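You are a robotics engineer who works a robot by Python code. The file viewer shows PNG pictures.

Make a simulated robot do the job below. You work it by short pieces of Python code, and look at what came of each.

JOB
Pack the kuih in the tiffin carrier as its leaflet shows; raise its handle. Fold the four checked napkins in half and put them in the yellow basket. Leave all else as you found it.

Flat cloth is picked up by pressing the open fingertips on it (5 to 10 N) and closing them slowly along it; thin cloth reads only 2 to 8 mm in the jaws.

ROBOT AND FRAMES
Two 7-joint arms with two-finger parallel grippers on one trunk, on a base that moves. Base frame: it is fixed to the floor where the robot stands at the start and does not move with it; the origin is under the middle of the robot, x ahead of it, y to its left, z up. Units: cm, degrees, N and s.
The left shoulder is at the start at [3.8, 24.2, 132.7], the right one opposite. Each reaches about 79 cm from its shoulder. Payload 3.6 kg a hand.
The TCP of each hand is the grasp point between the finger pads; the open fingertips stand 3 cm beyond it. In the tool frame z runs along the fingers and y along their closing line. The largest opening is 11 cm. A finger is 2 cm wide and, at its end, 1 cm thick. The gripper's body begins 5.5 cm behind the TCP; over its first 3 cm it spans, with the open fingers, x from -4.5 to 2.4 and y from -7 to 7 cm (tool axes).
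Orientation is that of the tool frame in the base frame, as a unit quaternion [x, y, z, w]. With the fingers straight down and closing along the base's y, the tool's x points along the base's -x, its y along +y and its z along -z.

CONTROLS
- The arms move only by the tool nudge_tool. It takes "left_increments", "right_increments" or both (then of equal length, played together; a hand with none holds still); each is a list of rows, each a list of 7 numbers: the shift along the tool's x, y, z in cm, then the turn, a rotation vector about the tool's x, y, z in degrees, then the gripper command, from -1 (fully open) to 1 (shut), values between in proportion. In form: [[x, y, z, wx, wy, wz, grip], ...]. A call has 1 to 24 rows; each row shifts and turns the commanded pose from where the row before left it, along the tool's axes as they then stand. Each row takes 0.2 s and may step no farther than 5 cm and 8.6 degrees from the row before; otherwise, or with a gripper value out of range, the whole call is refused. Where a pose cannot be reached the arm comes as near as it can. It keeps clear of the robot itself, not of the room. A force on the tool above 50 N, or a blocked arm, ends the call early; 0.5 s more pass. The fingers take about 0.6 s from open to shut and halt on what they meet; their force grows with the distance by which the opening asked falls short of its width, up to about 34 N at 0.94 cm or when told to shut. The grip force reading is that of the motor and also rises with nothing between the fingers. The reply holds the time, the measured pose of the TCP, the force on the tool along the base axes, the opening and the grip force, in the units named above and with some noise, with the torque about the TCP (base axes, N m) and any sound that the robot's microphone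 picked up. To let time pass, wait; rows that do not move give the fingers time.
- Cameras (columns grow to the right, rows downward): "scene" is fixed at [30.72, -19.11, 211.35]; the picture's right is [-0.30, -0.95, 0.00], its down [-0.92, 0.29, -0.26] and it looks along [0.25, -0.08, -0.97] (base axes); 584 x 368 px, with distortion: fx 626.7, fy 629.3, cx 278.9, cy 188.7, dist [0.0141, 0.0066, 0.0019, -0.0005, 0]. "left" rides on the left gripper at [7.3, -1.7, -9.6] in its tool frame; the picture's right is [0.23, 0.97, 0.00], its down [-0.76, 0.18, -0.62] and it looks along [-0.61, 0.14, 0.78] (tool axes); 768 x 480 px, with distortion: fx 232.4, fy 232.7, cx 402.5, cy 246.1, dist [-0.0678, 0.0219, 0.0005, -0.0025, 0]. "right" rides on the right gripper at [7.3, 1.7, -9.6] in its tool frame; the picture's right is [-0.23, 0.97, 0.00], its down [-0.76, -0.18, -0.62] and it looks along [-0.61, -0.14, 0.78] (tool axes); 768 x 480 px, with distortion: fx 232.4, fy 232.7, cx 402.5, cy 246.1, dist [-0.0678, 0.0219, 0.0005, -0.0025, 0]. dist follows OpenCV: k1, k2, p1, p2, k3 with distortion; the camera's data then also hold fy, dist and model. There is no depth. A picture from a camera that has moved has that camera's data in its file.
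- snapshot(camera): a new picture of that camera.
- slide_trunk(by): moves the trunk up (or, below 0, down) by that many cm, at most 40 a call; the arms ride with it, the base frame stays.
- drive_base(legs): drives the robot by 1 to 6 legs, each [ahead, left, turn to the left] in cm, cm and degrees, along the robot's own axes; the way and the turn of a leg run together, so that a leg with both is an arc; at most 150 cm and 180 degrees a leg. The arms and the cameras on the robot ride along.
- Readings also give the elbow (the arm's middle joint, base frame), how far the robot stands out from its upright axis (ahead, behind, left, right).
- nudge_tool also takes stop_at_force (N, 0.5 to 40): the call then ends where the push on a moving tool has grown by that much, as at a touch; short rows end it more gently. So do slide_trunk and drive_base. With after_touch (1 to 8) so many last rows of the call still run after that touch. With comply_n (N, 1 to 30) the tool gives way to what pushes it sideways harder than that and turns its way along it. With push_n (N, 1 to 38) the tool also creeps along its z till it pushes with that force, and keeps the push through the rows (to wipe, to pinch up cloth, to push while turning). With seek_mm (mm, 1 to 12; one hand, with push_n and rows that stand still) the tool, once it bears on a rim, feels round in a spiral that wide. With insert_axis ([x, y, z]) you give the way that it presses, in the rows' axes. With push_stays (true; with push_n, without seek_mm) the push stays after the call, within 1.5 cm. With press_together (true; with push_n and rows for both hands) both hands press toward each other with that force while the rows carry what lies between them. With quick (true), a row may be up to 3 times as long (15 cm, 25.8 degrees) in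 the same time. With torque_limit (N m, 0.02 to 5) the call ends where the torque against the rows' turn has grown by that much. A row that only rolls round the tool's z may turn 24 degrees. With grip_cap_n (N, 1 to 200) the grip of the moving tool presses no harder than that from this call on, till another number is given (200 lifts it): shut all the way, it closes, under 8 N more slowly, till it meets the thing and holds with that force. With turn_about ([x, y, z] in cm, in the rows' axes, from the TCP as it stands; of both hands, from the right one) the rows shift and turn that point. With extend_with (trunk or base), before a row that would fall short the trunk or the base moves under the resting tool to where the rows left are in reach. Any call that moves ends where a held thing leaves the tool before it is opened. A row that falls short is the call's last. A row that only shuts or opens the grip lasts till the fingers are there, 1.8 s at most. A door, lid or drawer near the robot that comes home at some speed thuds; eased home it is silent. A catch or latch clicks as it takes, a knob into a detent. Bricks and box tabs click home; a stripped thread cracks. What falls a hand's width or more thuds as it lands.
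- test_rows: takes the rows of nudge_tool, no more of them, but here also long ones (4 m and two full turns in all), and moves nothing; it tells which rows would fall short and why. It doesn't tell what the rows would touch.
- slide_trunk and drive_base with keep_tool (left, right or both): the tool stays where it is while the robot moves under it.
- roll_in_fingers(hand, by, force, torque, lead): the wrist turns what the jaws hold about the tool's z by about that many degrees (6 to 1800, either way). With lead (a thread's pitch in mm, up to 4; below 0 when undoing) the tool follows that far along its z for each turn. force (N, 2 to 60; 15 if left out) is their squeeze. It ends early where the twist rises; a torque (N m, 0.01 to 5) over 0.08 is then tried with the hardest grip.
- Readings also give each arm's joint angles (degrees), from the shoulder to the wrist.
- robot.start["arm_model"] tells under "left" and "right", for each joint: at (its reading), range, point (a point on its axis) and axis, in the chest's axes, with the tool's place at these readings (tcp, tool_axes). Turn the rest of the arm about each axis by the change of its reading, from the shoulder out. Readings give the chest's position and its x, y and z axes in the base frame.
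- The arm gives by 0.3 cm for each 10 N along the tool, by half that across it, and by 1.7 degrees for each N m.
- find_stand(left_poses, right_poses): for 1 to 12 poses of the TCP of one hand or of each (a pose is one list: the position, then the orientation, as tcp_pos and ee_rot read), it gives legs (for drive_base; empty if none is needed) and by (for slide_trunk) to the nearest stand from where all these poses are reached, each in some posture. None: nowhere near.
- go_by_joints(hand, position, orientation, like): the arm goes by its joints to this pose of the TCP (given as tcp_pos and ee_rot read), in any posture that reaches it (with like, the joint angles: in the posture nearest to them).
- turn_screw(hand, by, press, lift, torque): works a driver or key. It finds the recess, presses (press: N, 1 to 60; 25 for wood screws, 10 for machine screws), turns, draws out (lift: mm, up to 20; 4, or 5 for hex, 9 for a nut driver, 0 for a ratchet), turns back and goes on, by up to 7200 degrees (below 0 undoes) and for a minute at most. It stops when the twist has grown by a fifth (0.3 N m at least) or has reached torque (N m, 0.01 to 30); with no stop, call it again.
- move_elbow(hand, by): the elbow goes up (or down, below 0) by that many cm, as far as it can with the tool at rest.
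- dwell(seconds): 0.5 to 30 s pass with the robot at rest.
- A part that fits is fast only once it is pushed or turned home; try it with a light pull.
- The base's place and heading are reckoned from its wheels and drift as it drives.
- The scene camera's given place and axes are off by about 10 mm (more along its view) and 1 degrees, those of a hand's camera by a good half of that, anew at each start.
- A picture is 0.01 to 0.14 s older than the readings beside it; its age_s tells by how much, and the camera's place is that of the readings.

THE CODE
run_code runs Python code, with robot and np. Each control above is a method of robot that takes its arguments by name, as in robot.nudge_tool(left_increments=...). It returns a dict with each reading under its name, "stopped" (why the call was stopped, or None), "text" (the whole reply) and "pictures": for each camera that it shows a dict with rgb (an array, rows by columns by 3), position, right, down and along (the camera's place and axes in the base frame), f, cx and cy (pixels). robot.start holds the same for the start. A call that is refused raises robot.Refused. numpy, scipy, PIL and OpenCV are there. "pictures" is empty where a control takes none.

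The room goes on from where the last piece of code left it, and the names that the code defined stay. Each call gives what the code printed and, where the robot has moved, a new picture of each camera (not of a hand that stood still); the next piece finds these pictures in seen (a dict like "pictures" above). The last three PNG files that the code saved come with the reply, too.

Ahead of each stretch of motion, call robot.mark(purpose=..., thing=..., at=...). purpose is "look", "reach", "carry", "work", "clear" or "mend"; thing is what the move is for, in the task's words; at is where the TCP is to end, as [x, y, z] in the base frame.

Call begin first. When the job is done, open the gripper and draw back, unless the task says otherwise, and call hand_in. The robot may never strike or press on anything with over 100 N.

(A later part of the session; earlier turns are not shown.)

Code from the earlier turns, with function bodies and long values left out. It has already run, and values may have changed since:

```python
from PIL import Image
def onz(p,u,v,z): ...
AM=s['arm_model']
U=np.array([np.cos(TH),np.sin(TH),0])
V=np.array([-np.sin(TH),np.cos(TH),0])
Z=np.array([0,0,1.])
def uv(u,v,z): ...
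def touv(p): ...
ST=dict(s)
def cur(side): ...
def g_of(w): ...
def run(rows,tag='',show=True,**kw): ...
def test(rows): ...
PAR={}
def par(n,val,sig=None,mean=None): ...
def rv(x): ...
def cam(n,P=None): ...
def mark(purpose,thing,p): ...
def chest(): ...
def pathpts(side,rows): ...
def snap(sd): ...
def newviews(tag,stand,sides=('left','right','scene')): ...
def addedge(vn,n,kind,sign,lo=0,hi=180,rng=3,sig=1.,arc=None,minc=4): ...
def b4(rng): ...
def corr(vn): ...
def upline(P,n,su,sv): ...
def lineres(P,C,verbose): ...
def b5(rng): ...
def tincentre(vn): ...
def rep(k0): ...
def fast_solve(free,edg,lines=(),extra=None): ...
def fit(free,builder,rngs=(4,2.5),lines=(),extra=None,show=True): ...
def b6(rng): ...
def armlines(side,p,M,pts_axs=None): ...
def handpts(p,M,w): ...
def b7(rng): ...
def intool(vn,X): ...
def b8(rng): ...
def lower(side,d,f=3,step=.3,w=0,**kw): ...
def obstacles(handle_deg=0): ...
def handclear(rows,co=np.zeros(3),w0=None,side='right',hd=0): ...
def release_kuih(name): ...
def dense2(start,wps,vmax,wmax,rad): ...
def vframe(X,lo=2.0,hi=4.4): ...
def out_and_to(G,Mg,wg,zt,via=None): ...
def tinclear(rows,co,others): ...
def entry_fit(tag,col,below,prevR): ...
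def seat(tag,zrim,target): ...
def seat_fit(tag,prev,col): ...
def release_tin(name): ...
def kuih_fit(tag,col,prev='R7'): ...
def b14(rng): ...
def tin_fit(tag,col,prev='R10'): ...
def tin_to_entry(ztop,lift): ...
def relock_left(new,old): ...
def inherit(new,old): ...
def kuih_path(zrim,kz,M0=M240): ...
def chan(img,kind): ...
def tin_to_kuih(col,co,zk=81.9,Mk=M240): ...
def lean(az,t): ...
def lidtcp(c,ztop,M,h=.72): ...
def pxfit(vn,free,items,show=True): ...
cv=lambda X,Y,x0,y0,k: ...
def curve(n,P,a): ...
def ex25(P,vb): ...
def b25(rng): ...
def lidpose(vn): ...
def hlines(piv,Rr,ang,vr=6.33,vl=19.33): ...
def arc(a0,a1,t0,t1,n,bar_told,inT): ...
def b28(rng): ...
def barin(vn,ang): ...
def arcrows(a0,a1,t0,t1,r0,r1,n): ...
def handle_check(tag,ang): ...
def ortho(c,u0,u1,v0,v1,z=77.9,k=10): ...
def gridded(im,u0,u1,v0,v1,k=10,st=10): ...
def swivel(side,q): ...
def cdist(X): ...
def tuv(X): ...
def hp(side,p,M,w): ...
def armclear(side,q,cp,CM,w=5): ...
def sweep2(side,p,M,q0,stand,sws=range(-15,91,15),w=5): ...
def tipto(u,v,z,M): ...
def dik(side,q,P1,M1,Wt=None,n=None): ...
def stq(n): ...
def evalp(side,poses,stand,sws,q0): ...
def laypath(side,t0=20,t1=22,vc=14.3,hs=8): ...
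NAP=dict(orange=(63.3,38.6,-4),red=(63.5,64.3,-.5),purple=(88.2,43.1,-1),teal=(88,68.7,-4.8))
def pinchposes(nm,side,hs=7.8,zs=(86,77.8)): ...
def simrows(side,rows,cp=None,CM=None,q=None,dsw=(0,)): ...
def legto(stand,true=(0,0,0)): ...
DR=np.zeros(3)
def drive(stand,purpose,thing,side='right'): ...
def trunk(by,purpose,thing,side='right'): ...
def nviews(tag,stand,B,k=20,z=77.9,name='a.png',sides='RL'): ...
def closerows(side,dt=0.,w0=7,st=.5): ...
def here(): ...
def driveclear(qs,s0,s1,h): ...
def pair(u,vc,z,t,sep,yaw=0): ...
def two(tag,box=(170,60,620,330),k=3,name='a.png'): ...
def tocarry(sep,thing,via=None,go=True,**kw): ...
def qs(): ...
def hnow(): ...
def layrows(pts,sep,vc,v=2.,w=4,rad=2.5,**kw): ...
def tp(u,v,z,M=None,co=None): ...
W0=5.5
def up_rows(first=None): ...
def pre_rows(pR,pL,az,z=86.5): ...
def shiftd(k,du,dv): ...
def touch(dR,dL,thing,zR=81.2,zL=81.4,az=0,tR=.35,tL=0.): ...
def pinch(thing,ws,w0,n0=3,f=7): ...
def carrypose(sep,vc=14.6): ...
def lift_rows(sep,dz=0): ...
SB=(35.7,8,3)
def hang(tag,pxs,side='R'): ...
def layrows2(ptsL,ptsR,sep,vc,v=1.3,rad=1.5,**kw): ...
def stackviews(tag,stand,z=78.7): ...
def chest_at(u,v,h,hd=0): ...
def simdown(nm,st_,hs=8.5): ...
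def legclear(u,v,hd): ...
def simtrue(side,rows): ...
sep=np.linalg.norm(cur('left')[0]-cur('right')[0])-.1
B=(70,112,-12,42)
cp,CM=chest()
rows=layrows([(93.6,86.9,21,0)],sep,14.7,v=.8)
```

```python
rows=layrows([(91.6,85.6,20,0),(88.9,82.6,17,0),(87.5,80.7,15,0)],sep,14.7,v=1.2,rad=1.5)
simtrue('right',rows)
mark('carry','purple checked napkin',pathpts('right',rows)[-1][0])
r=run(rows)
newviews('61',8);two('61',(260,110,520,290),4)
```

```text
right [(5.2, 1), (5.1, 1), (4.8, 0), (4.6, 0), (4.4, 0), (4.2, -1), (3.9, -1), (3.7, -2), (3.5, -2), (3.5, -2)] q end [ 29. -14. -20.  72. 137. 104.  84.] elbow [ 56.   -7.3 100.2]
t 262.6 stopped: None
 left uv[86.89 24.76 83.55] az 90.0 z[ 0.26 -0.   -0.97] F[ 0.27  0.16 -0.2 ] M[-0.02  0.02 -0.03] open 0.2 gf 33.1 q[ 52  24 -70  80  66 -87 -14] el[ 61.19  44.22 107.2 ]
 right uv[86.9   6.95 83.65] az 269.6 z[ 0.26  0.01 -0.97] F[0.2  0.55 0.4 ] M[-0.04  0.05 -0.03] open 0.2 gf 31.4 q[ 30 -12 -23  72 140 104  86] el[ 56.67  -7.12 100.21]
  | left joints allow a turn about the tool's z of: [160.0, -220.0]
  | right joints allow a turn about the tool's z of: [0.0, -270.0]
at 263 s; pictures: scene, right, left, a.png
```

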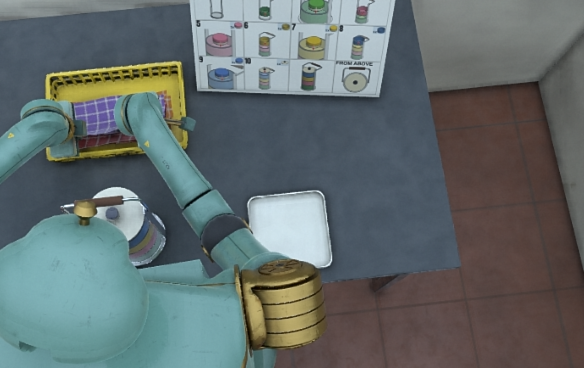

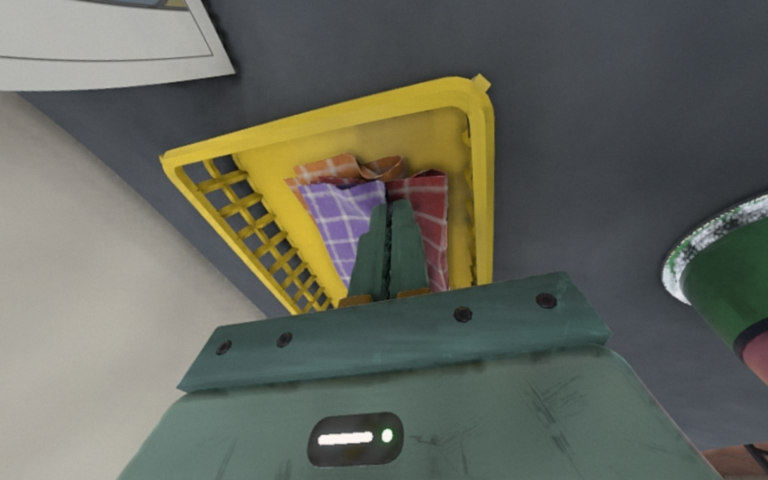

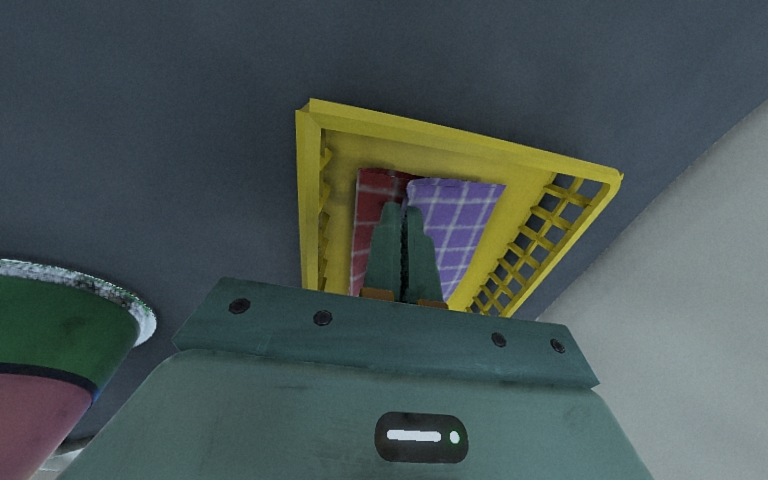

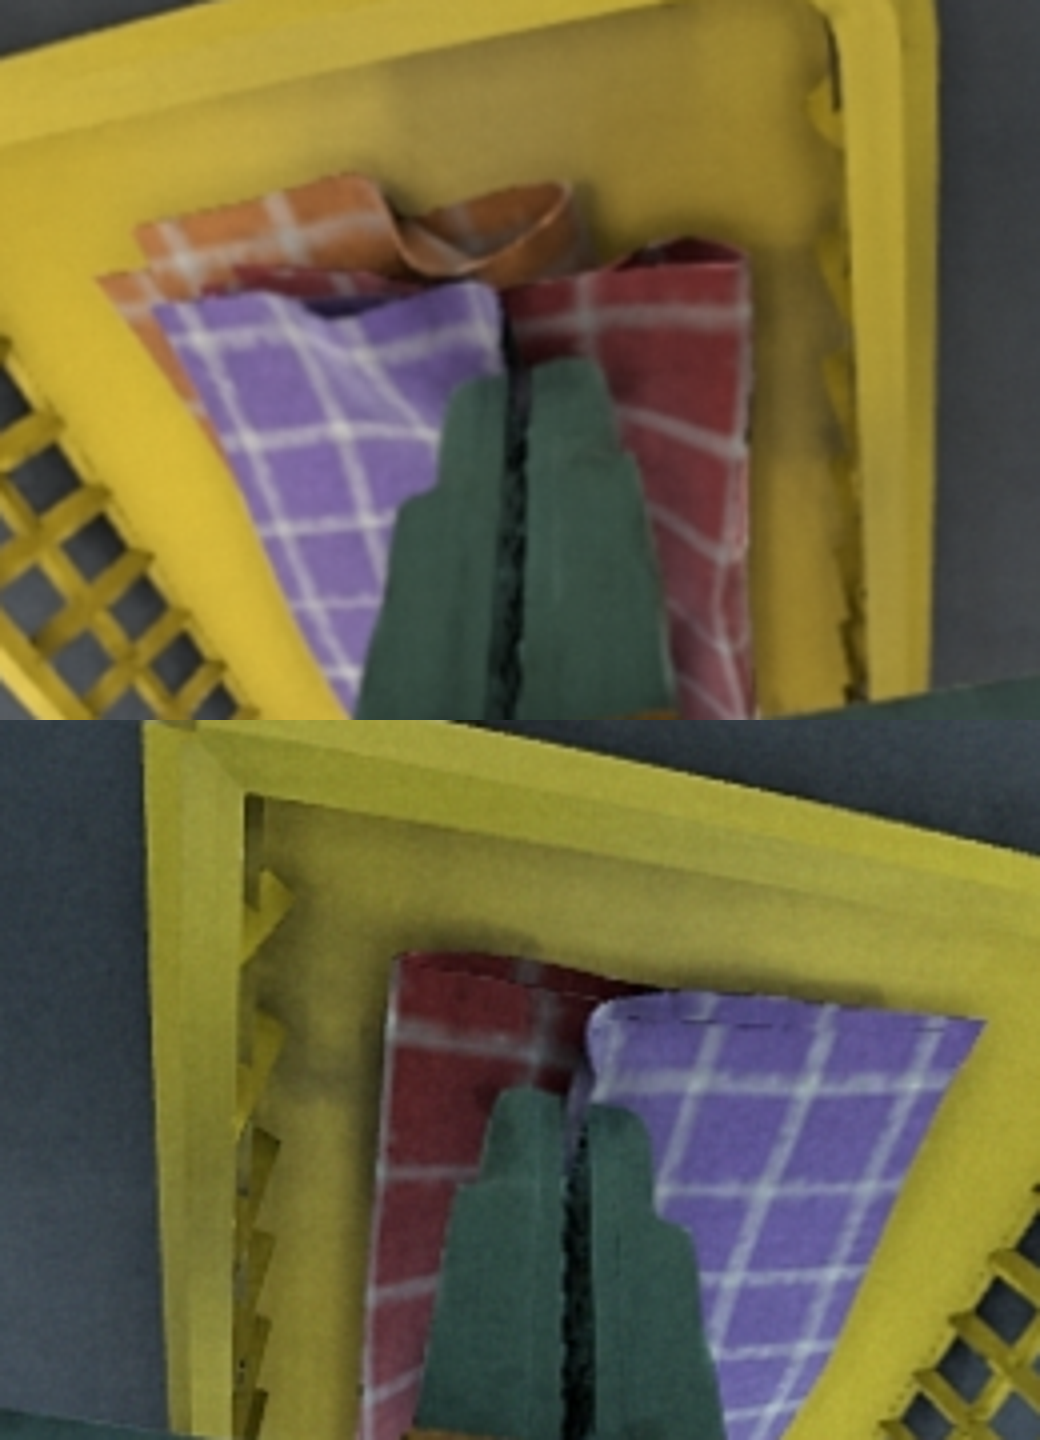

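```python
mark('clear','purple checked napkin',cur('right')[0]+8.5*Z)
r=run({sd:[[0,0,-.25,0,0,0,g_of(2.6)],[0,0,0,0,0,0,g_of(2.6)]] for sd in('left','right')},show=False)
rows=layrows([(86.7,83.6,15,2.6),(89.3,89.5,16,3.5)],sep,14.7,v=1.6,rad=1.5)
simtrue('right',rows)
r=run(rows)
stackviews('62',8,z=79.1)
```

```text
right [(3.9, 2), (4.0, 3), (4.1, 4), (4.4, 5), (4.9, 6), (5.2, 7), (5.6, 8), (5.9, 9), (6.0, 9)] q end [ 38.  -9. -27.  80. 136. 123.  78.] elbow [ 60.   -9.2 102.2]
t 265.8 stopped: None
 left uv[88.67 24.74 92.39] az 90.0 z[ 0.28 -0.   -0.96] F[-0.14  0.18 -0.3 ] M[-0.03 -0.04 -0.02] open 3.6 gf 0.0 q[  60   26  -67   88   77 -100   -8] el[ 63.17  45.55 110.59]
 right uv[88.72  6.82 92.4 ] az 270.1 z[ 0.27 -0.   -0.96] F[0.45 0.8  0.2 ] M[-0.09  0.07 -0.02] open 3.6 gf 0.1 q[ 38 -10 -27  80 136 124  78] el[ 60.22  -8.04 102.2 ]
  | left joints allow a turn about the tool's z of: [160.0, -210.0]
  | right joints allow a turn about the tool's z of: [30.0, -270.0]
at 266 s; pictures: scene, right, left, a.png, b.png
```

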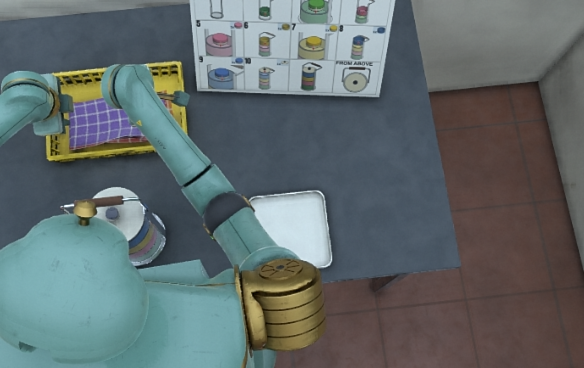

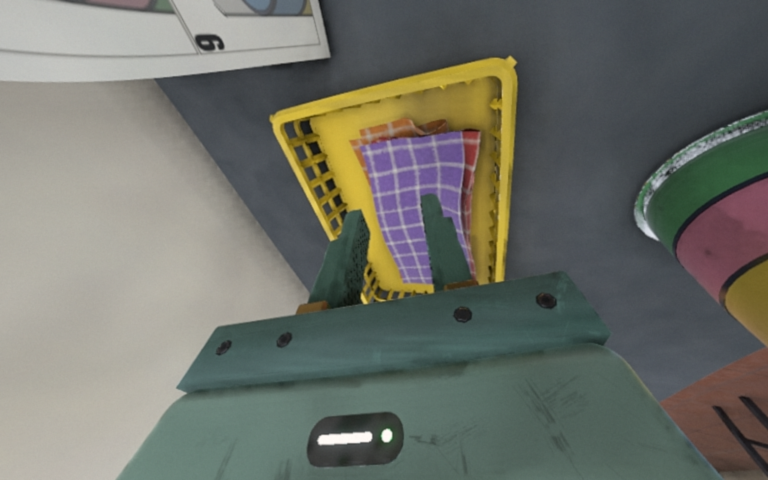

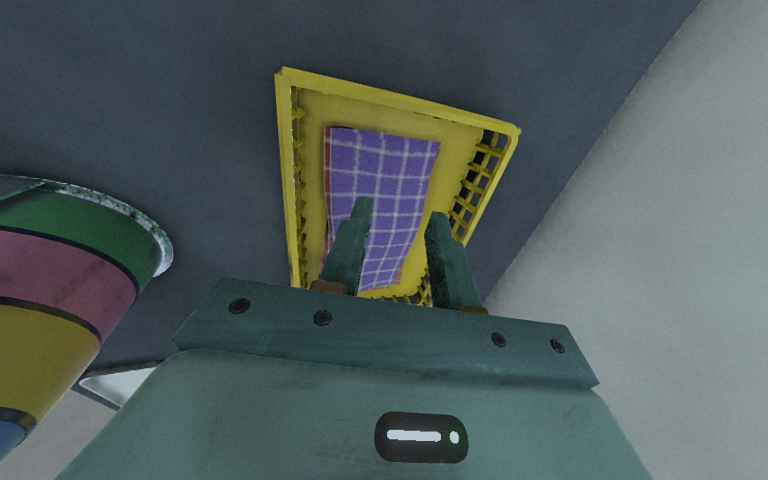

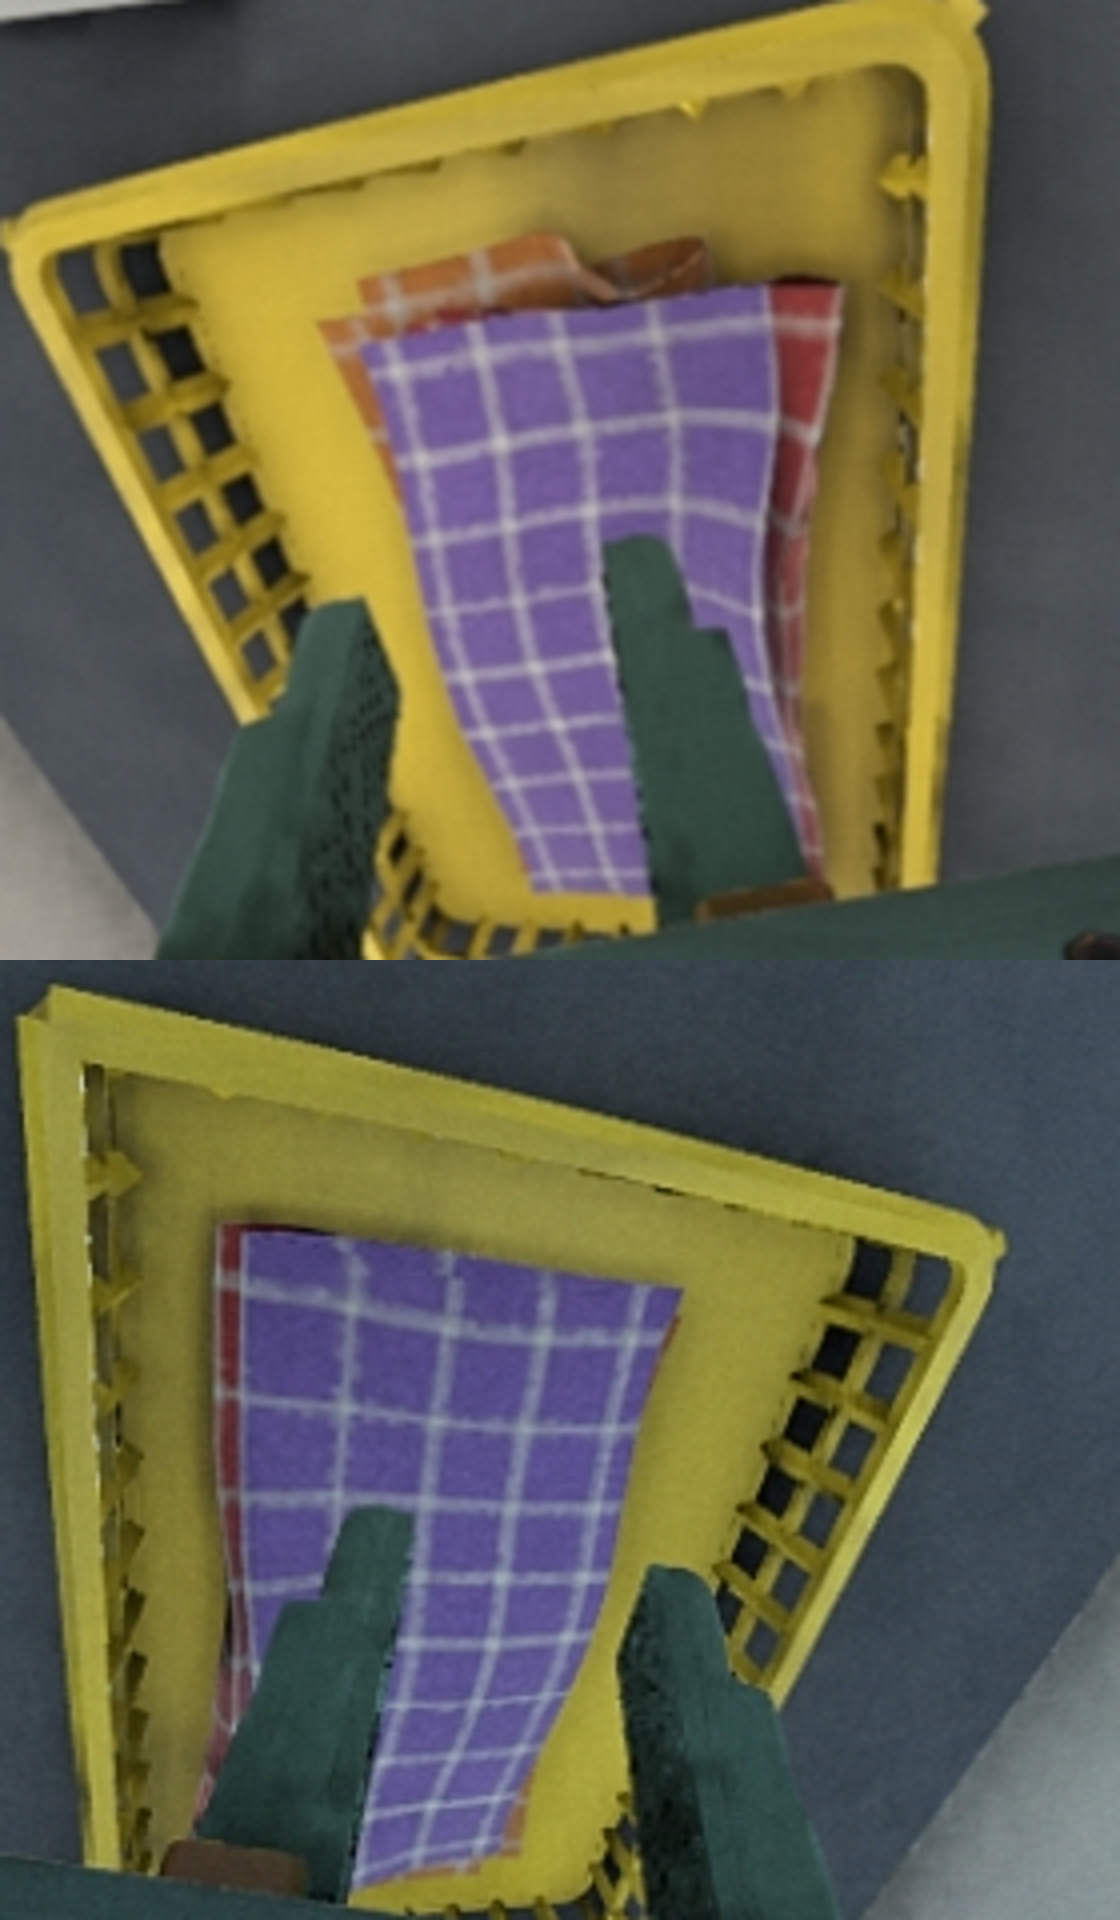

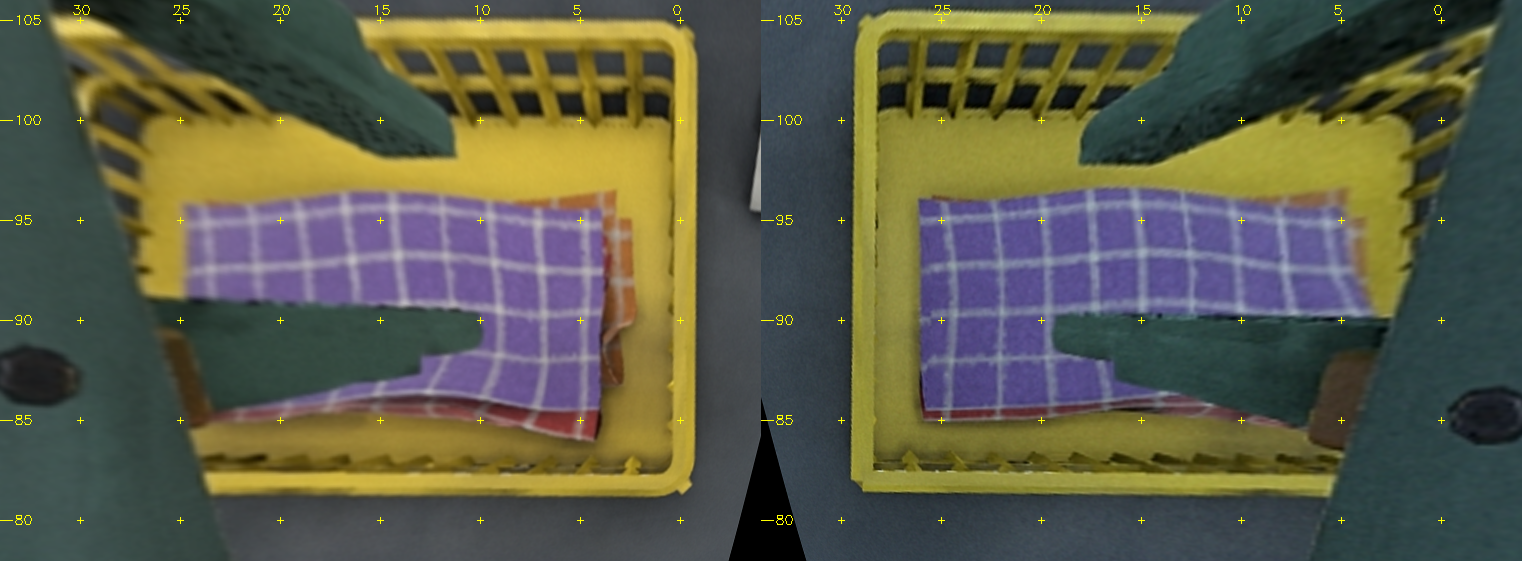

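```python
def chest_at(u,v,h,hd=0):
    pit=np.interp(h,[-19,-14,-6,0,8],[11.3,8.5,4.95,2.9,1.3]);Q=rv([0,0,-11.2+hd])
    return uv(u,v,132.7+h)+Q@np.array([.63*pit,0,0]),Q@rv([0,pit,0])
NAP['teal']=(88.25,68.95,-5)
for st_ in[(29,56,-19,7),(29,55,-19,9),(30,53,-18,10),(28,58,-19,7),(28,60,-19,5),(30,54,-19,10)]:
    cp,CM=chest_at(*st_);Ds=[]
    for sd in('right','left'):
        p,M=pinchposes('teal',sd,8.9)[1];Ds.append(np.linalg.norm(CM.T@(p-19*M[:,2]-cp)-np.array(AM[sd]['point'][1])))
    print(np.round(Ds,1),'leg %.1f'%legclear(st_[0],st_[1],st_[3]),end=' ');simdown('teal',st_,8.9)
```

```text
[55.5 55.8] leg 5.1 teal (29, 56, -19, 7) ['right cl 15.1 mg 11 sw 16 q4 57', 'left cl 57.8 mg 33 sw 57 q4 56'] leg at [26.1 17.1]
[55.1 56.6] leg 5.8 teal (29, 55, -19, 9) ['right cl 14.4 mg 11 sw 16 q4 59', 'left cl 58.4 mg 33 sw 57 q4 52'] leg at [26.8 17.2]
[55.4 56.6] leg 5.7 teal (30, 53, -18, 10) ['right cl 13.0 mg 10 sw 14 q4 57', 'left cl 57.8 mg 33 sw 57 q4 52'] leg at [26.5 18.9]
[55.4 56.9] leg 5.7 teal (28, 58, -19, 7) ['right cl 16.6 mg 11 sw 16 q4 58', 'left cl 58.4 mg 31 sw 57 q4 50'] leg at [26.8 15. ]
[55.4 56.2] leg 5.0 teal (28, 60, -19, 5) ['right cl 17.7 mg 11 sw 16 q4 58', 'left cl 58.4 mg 33 sw 57 q4 53'] leg at [26.1 14. ]
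[54.3 56. ] leg 5.3 teal (30, 54, -19, 10) ['right cl 13.2 mg 11 sw 17 q4 62', 'left cl 58.4 mg 33 sw 57 q4 55'] leg at [26.3 17.9]
at 266 s; pictures: none, as the robot has not moved
```

```python
rows=up_rows();simtrue('right',rows)
mark('clear','purple checked napkin',pathpts('right',rows)[-1][0])
r=run(rows,show=False);newviews('63',8)
STl=(28.8,56.5,7);dc=driveclear(qs(),here(),STl,hnow());print(dc)
if not r['stopped'] and min(v[0] for v in dc.values())>4:
    r=drive(STl,'reach','teal checked napkin')
    if not r['stopped']: r=trunk(-13,'reach','teal checked napkin')
par('d9',PAR['d8'],[1,1,1]);newviews('64',9)
B=(70,108,50,90)
Image.fromarray(np.hstack([gridded(ortho(cam(n),*B,k=18),*B,k=18,st=5) for n in('R64','L64')])).save('a.png')
print(touv(corr('R64')),touv(corr('L64')),here())
```

```text
right [(6.0, 9), (6.4, 10), (7.3, 13), (8.3, 15), (9.4, 17), (10.2, 18), (10.9, 19), (12.1, 19), (13.4, 18), (14.3, 18)] q end [ 82. -14. -19.  47. 139. 133.  68.] elbow [ 71.   -6.4 122.5]
{'left': (17.5, 0.0, array([17.5, 19.7, 31.2]), array([ 70.,  36., 126.])), 'right': (8.5, 0.47, array([ 8.5,  9.4, 29.8]), array([ 68.,  18., 122.]))}
leg [-2.3, 49.8, 4.2]
t 271.8 stopped: None
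 left uv[ 91.62  78.37 117.76] az 94.3 z[ 0.34  0.03 -0.94] F[ 0.   0.  -0.2] M[ 0.   -0.01  0.  ] open 5.51 gf 0.0 q[  91   10  -59   55   96 -118  -16] el[ 60.77  90.11 125.89]
 right uv[ 92.67  62.47 117.85] az 274.2 z[ 0.34  0.02 -0.94] F[0.27 0.16 0.5 ] M[-0.01  0.07  0.  ] open 5.51 gf 0.0 q[ 82 -14 -20  47 139 133  68] el[ 64.77  47.59 122.42]
base [28.24 58.99  0.  ] 7.299999999999999
t 274.0 stopped: None
 left uv[ 91.59  78.3  104.86] az 94.4 z[ 0.34  0.03 -0.94] F[ 0.12  0.43 -0.3 ] M[-0.05 -0.01 -0.03] open 5.51 gf 0.2 q[  96   16  -61   71  104 -124   -4] el[ 63.79  93.89 111.79]
 right uv[ 92.62  62.46 104.96] az 274.0 z[ 0.35  0.02 -0.94] F[0.08 0.63 0.3 ] M[-0.07  0.06 -0.03] open 5.51 gf 0.1 q[ 78 -24  -5  65 100 154  42] el[ 65.81  51.67 104.79]
chest [  7.03   0.48 113.65] pitch 11.320675983906561 [70.0, 33.0, 38.0, 31.0]
[-0.12 -1.12  0.  ] [ 0.04 -1.08 -0.15] [28.03 57.86  7.2 ]
at 274 s; pictures: scene, right, left, a.png
```

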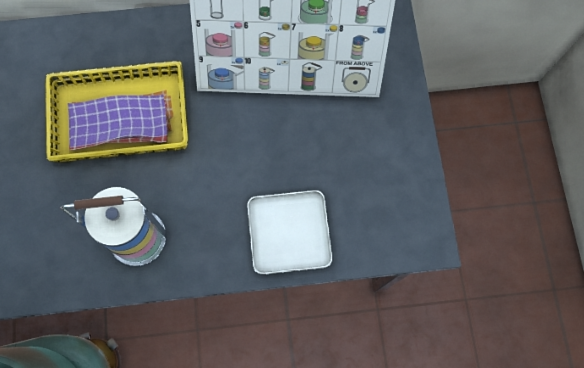

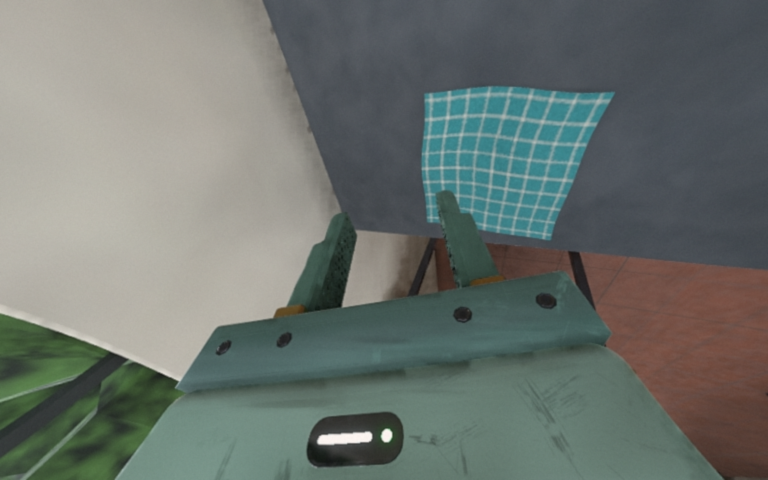

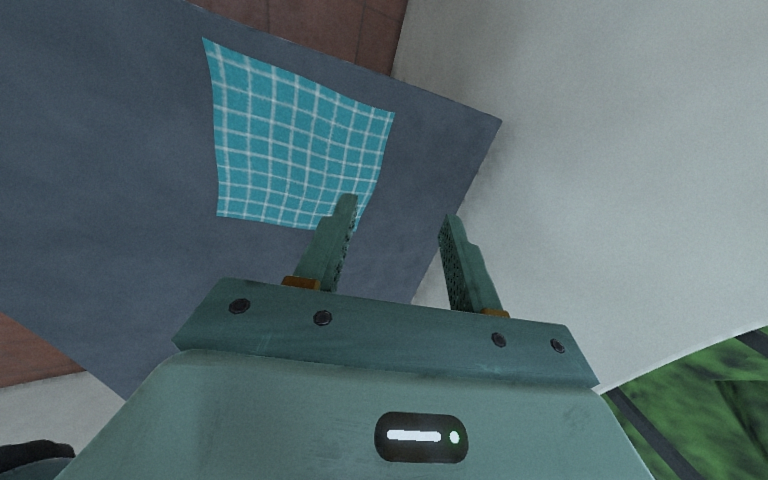

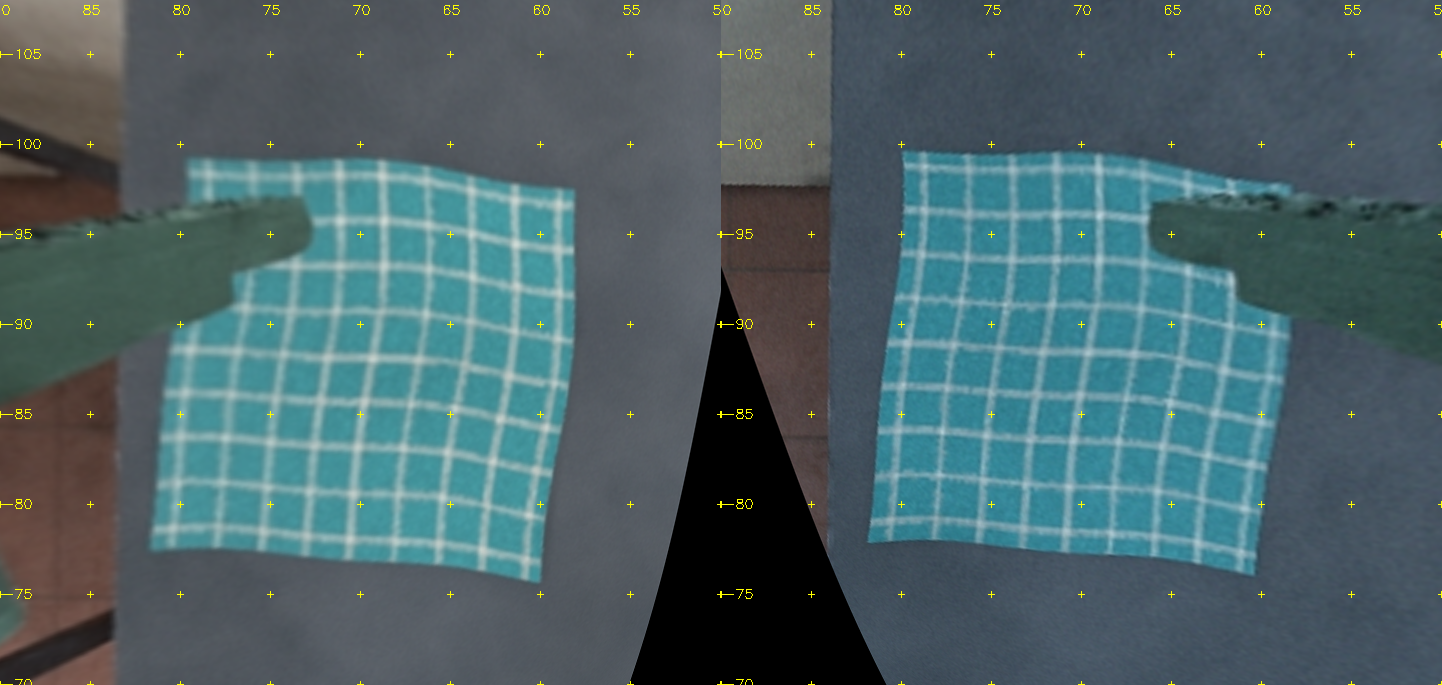

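```python
shiftd('d9',.65,-.55);DR[:]=[0.53,-1.67,-0.1]
rows=pre_rows((87.45,60.15),(89.05,77.95),-5.,z=80.8);test(rows)
rows=pre_rows((87.45,60.15),(89.05,77.95),-5.,z=85.5);simtrue('right',rows)
mark('reach','teal checked napkin',pathpts('right',rows)[-1][0])
r=run(rows)
nviews('65',9,(72,104,52,86),k=24)
```

```text
8 rows: every row is in reach
right [(18.7, 0), (18.7, 0), (18.8, -1), (18.9, -3), (19.1, -5), (19.3, -8), (19.4, -10), (19.5, -11)] q end [ 59. -24.  -2.  63. 104. 147.  56.] elbow [61.8 49.7 96.2]
t 275.9 stopped: None
 left uv[88.6  79.62 85.42] az 84.8 z[ 0. -0. -1.] F[-0.04  0.2  -0.1 ] M[-0.02  0.01  0.  ] open 5.51 gf 0.1 q[  79   14  -63   58  100 -118  -24] el[ 62.49  92.2  102.91]
 right uv[86.94 61.75 85.39] az 265.2 z[-0. -0. -1.] F[0.08 0.63 0.2 ] M[-0.06  0.02  0.  ] open 5.51 gf 0.0 q[ 61 -14 -20  63 125 150  66] el[63.57 47.05 95.7 ]
  | left joints allow a turn about the tool's z of: [140.0, -200.0]
  | right joints allow a turn about the tool's z of: [110.0, -260.0]
at 276 s; pictures: scene, right, left, a.png
```

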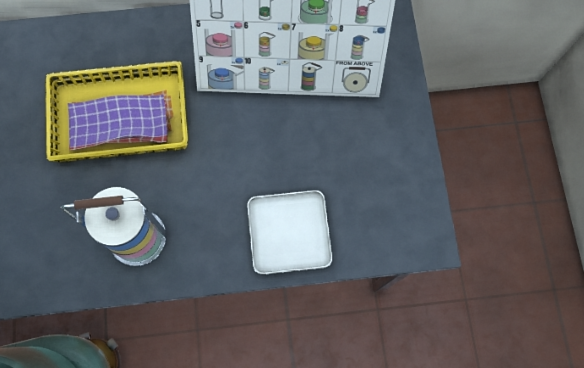

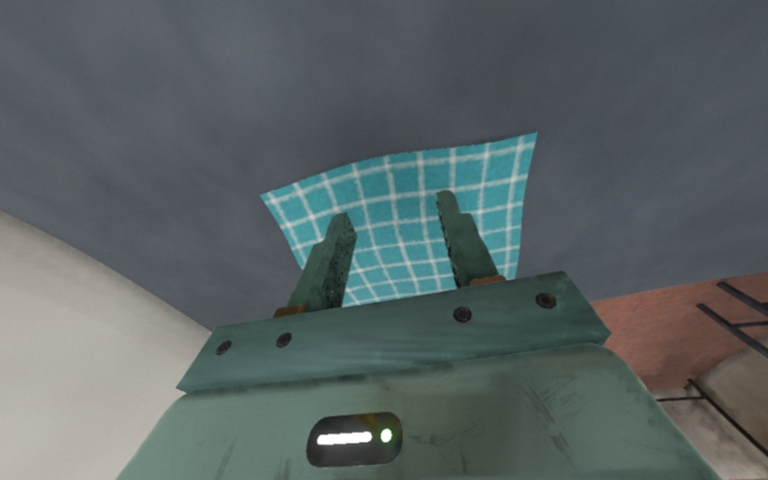

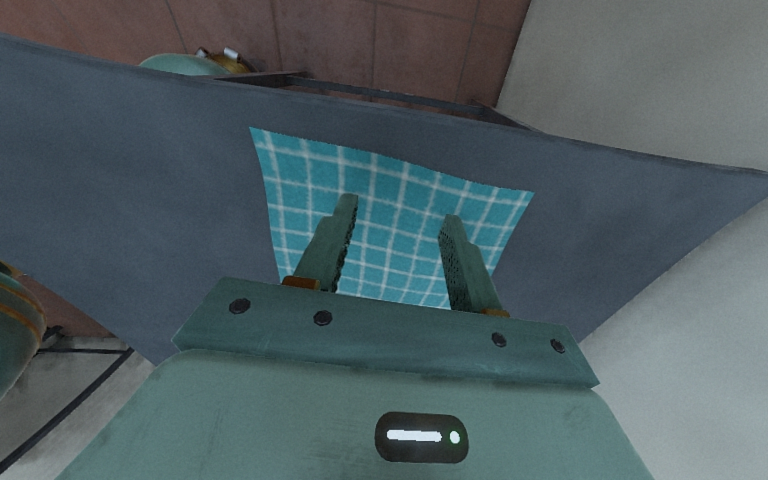

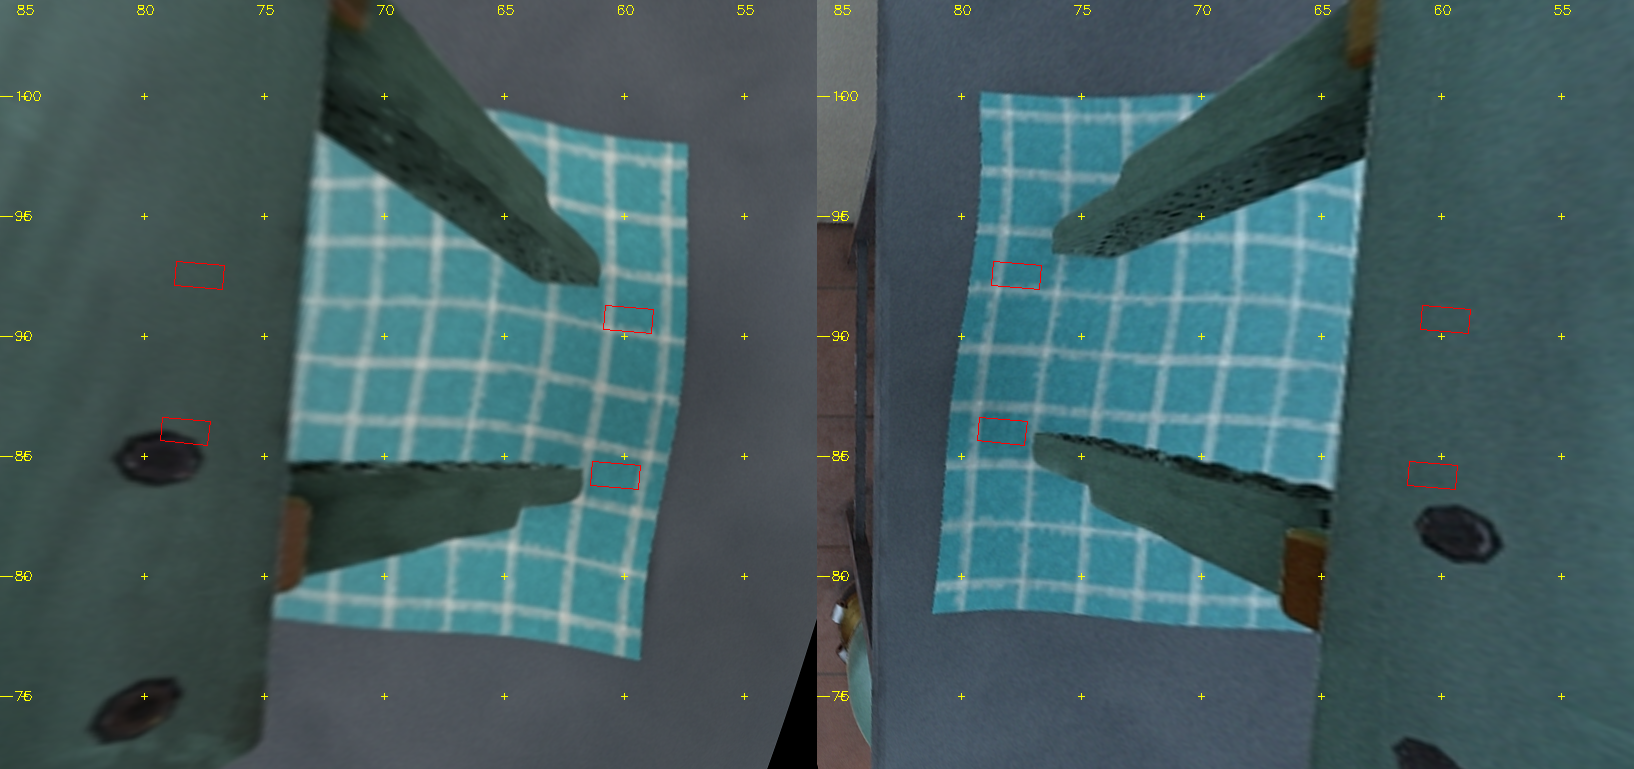

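```python
r=touch((0.0,-.25),(0.03,0),'teal checked napkin',az=-5.3)
if not r['stopped']: r=pinch('teal checked napkin',[4.8,4.0,3.2,2.4,1.6,0],W0,n0=4)
nviews('66',9,(72,104,52,86),k=24,z=77.95,name='b.png');two('66',(190,100,600,290),3)
```

```text
t 277.3 stopped: None
 left uv[88.63 79.63 81.39] az 84.8 z[ 0.  0. -1.] F[-0.06  0.29 -0.2 ] M[-0.04 -0.02  0.  ] open 5.51 gf 0.1 q[  76   12  -63   55   94 -112  -30] el[ 62.02  91.38 101.19]
 right uv[86.95 61.58 81.21] az 264.8 z[-0. -0. -1.] F[0.27 0.16 0.3 ] M[-0.02  0.06  0.  ] open 5.51 gf 0.1 q[ 57 -17 -14  60 126 137  71] el[61.94 48.14 94.4 ]
  | left joints allow a turn about the tool's z of: [140.0, -200.0]
  | right joints allow a turn about the tool's z of: [100.0, -260.0]
t 280.4 stopped: None
 left uv[88.66 79.59 81.21] az 85.1 z[ 0.01  0.   -1.  ] F[-1.37 -0.27  7.1 ] M[-0.01  0.02  0.  ] open 0.2 gf 25.7 q[  76   12  -63   54   94 -111  -30] el[ 62.08  91.19 101.1 ]
 right uv[86.93 61.53 80.89] az 264.9 z[-0.  0. -1.] F[-1.02  0.51  6.  ] M[-0.06  0.06 -0.01] open 0.2 gf 34.1 q[ 56 -17 -13  59 126 136  71] el[61.9  48.34 94.39]
  | left joints allow a turn about the tool's z of: [140.0, -200.0]
  | right joints allow a turn about the tool's z of: [100.0, -260.0]
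at 280 s; pictures: scene, right, left, b.png, a.png
```

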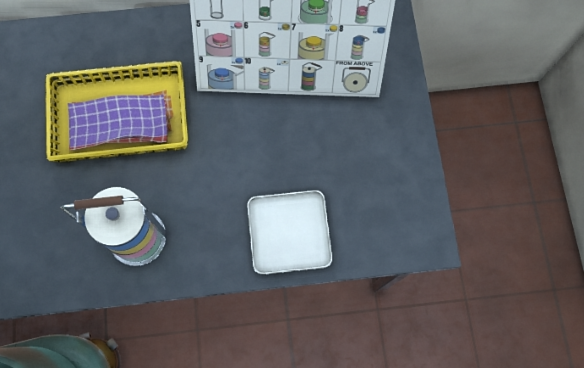

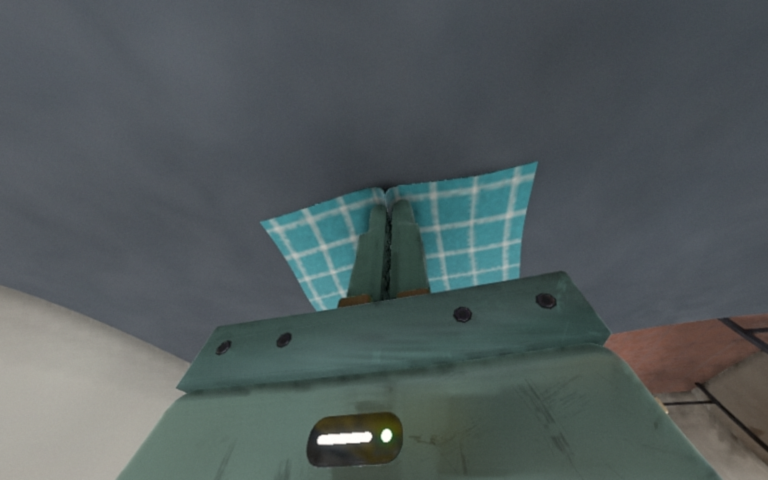

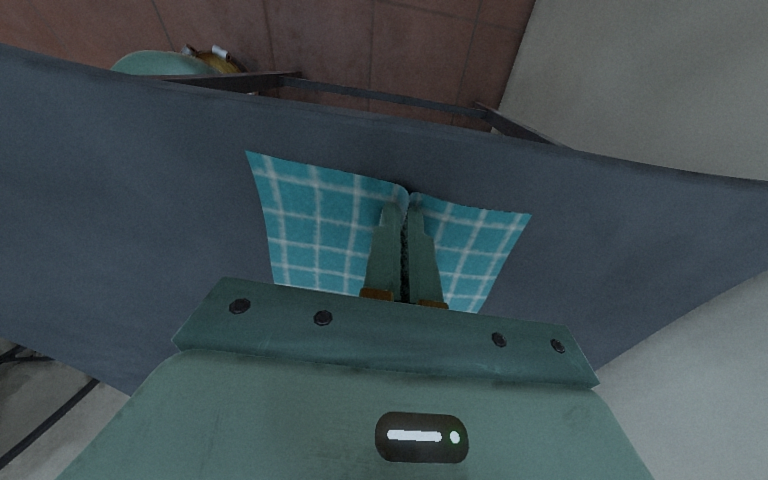

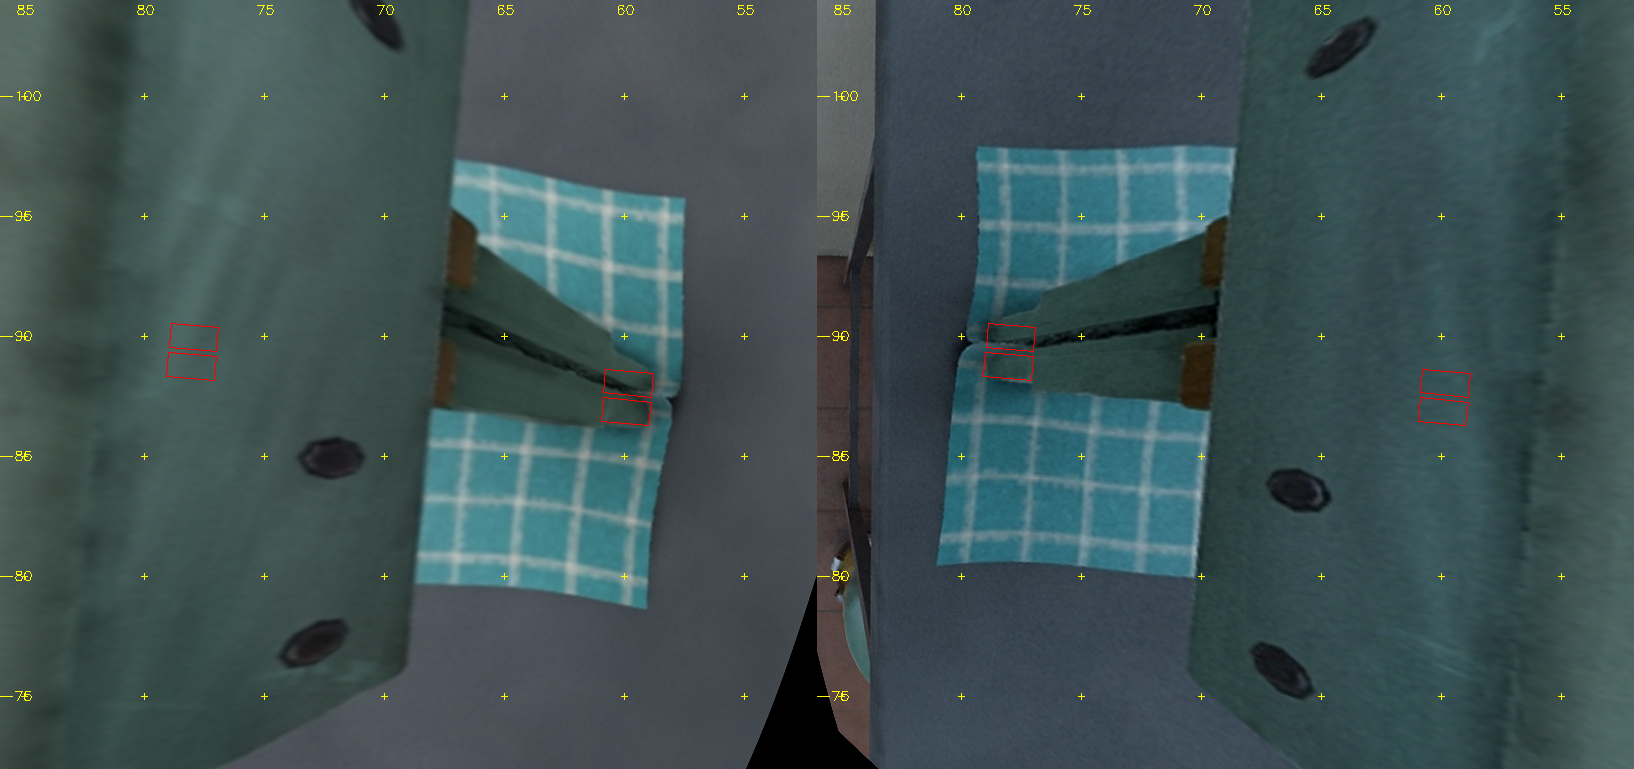

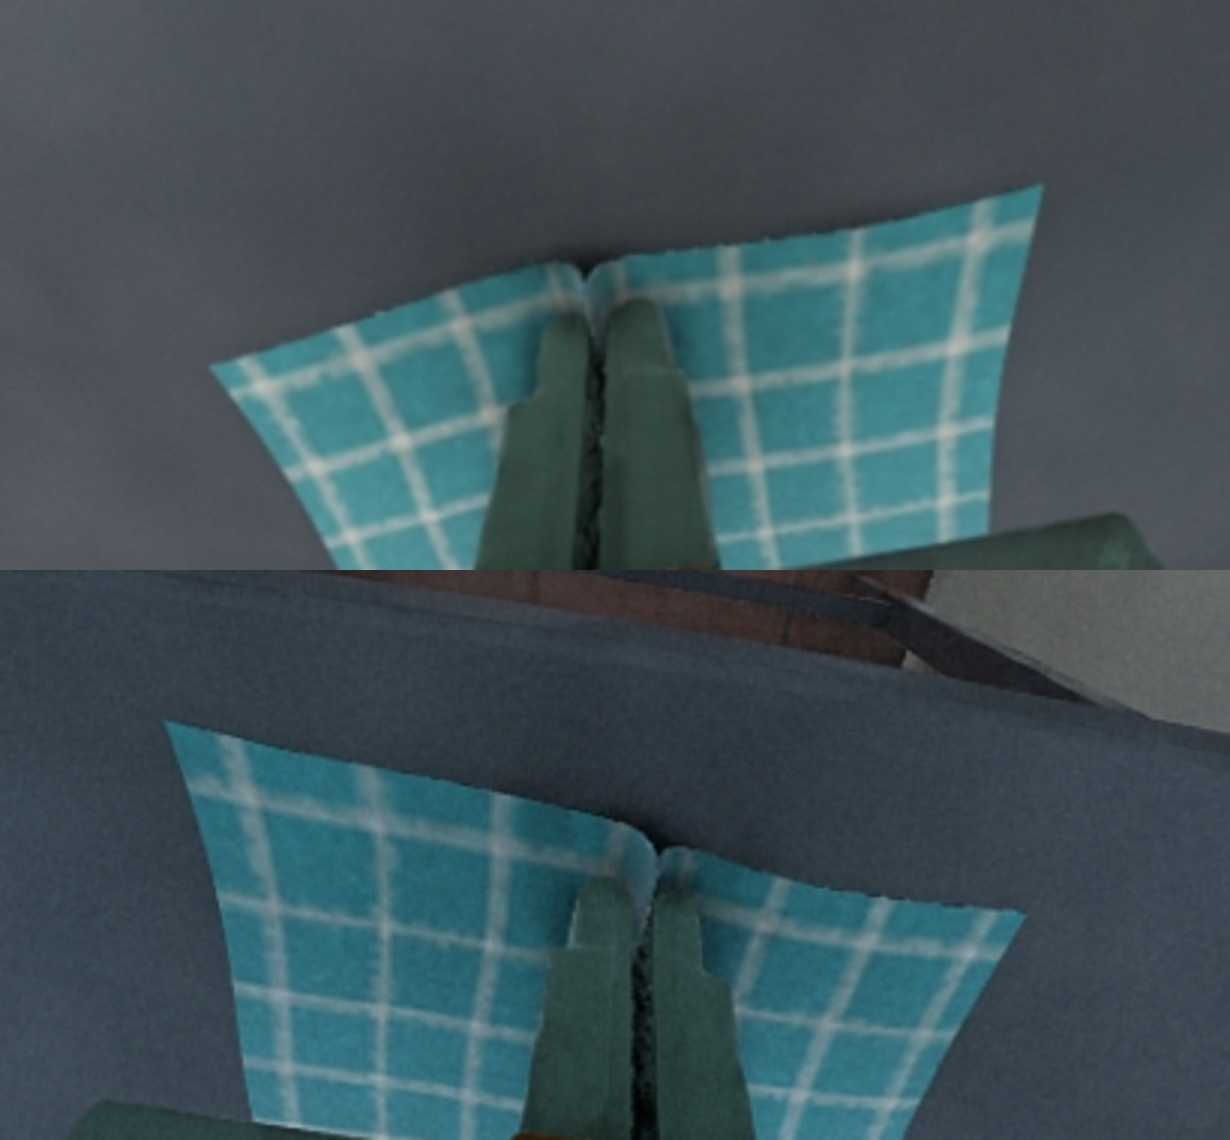

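```python
sep=np.linalg.norm(cur('left')[0]-cur('right')[0])-.1;print(sep)
rows=lift_rows(sep,dz=-13)
tx=robot.test_rows(**{sd+'_increments':x for sd,x in rows.items()})['text'];print(tx);simtrue('right',rows)
if 'every row is in reach' in tx:
    mark('work','teal checked napkin (fold in half)',pathpts('right',rows)[-1][0])
    r=run(rows)
    if not r['stopped']: r=trunk(13,'carry','teal checked napkin')
    dc=driveclear(qs(),here(),SB,hnow());print(dc)
    if not r['stopped'] and min(v[0] for v in dc.values())>4 and min(ST['left_opening'],ST['right_opening'])>.1:
        r=drive((35.5,8.3,3),'carry','teal checked napkin')
    par('d10',PAR['d9'],[1,1,1]);newviews('67',10)
    B=(70,112,-12,42)
    Image.fromarray(np.hstack([gridded(ortho(cam(n),*B,z=82.5,k=14),*B,k=14) for n in('R67','L67')])).save('b.png')
    two('67',(300,100,500,300),4);print(touv(corr('R67')),touv(corr('L67')),here())
```

```text
18.044056878217727
every row is in reach
right [(18.3, 1), (18.2, 2), (18.0, 4), (17.7, 7), (17.3, 11), (16.7, 16), (16.1, 20), (15.7, 24), (15.5, 25), (15.6, 25), (15.7, 25), (15.8, 24)] q end [ 81. -10. -24.  67. 124. 158.  53.] elbow [ 69.2  44.2 105.1]
t 283.0 stopped: None
 left uv[ 91.31  79.41 104.42] az 94.1 z[ 0.34  0.03 -0.94] F[-0.24  0.16 -0.3 ] M[-0.05 -0.02 -0.03] open 0.2 gf 25.6 q[  95   18  -60   73  104 -125   -4] el[ 63.38  94.81 111.31]
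 right uv[ 92.58  61.34 104.47] az 274.1 z[ 0.34  0.03 -0.94] F[0.1  0.53 0.1 ] M[-0.03  0.05 -0.02] open 0.2 gf 33.6 q[ 81  -8 -27  68 129 156  57] el[ 68.94  45.15 105.2 ]
  | left joints allow a turn about the tool's z of: [170.0, -180.0]
  | right joints allow a turn about the tool's z of: [130.0, -250.0]
t 285.2 stopped: None
 left uv[ 91.39  79.46 117.25] az 94.1 z[ 0.34  0.02 -0.94] F[ 0.25 -0.77 -0.3 ] M[-0.03  0.03 -0.03] open 0.2 gf 25.4 q[  90   13  -60   58   97 -117  -16] el[ 60.51  91.41 125.5 ]
 right uv[ 92.7   61.39 117.35] az 273.8 z[ 0.34  0.02 -0.94] F[ 0.2   1.57 -0.1 ] M[-0.06  0.06 -0.04] open 0.2 gf 34.1 q[ 79 -24   4  50 112 134  56] el[ 62.91  50.89 121.3 ]
chest [  3.2    0.01 126.62] pitch 4.985291212931364 [69.0, 33.0, 36.0, 31.0]
{'left': (18.6, 1.0, array([18.6, 21. , 31.2]), array([ 70.,  38., 126.])), 'right': (7.2, 0.6, array([ 7.2,  7.9, 29.2]), array([ 67.,  19., 121.]))}
leg [2.3, -49.4, -4.2]
t 288.6 stopped: None
 left uv[ 99.38  25.2  117.36] az 89.7 z[ 0.34  0.   -0.94] F[-0.34 -0.88 -0.2 ] M[ 0.01 -0.04  0.01] open 0.2 gf 26.3 q[  90   13  -60   58   97 -117  -16] el[ 69.55  39.44 125.62]
 right uv[ 99.36   7.11 117.47] az 269.4 z[ 0.34 -0.   -0.94] F[0.14 0.84 0.2 ] M[-0.01  0.06  0.01] open 0.2 gf 33.5 q[ 79 -24   4  50 112 134  56] el[ 68.88  -0.93 121.28]
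base [34.93  9.15  0.  ] 2.5
[ 0.44 -1.68  0.  ] [ 0.59 -1.64 -0.15] [35.46  7.48  2.4 ]
at 289 s; pictures: scene, right, left, b.png, a.png
```

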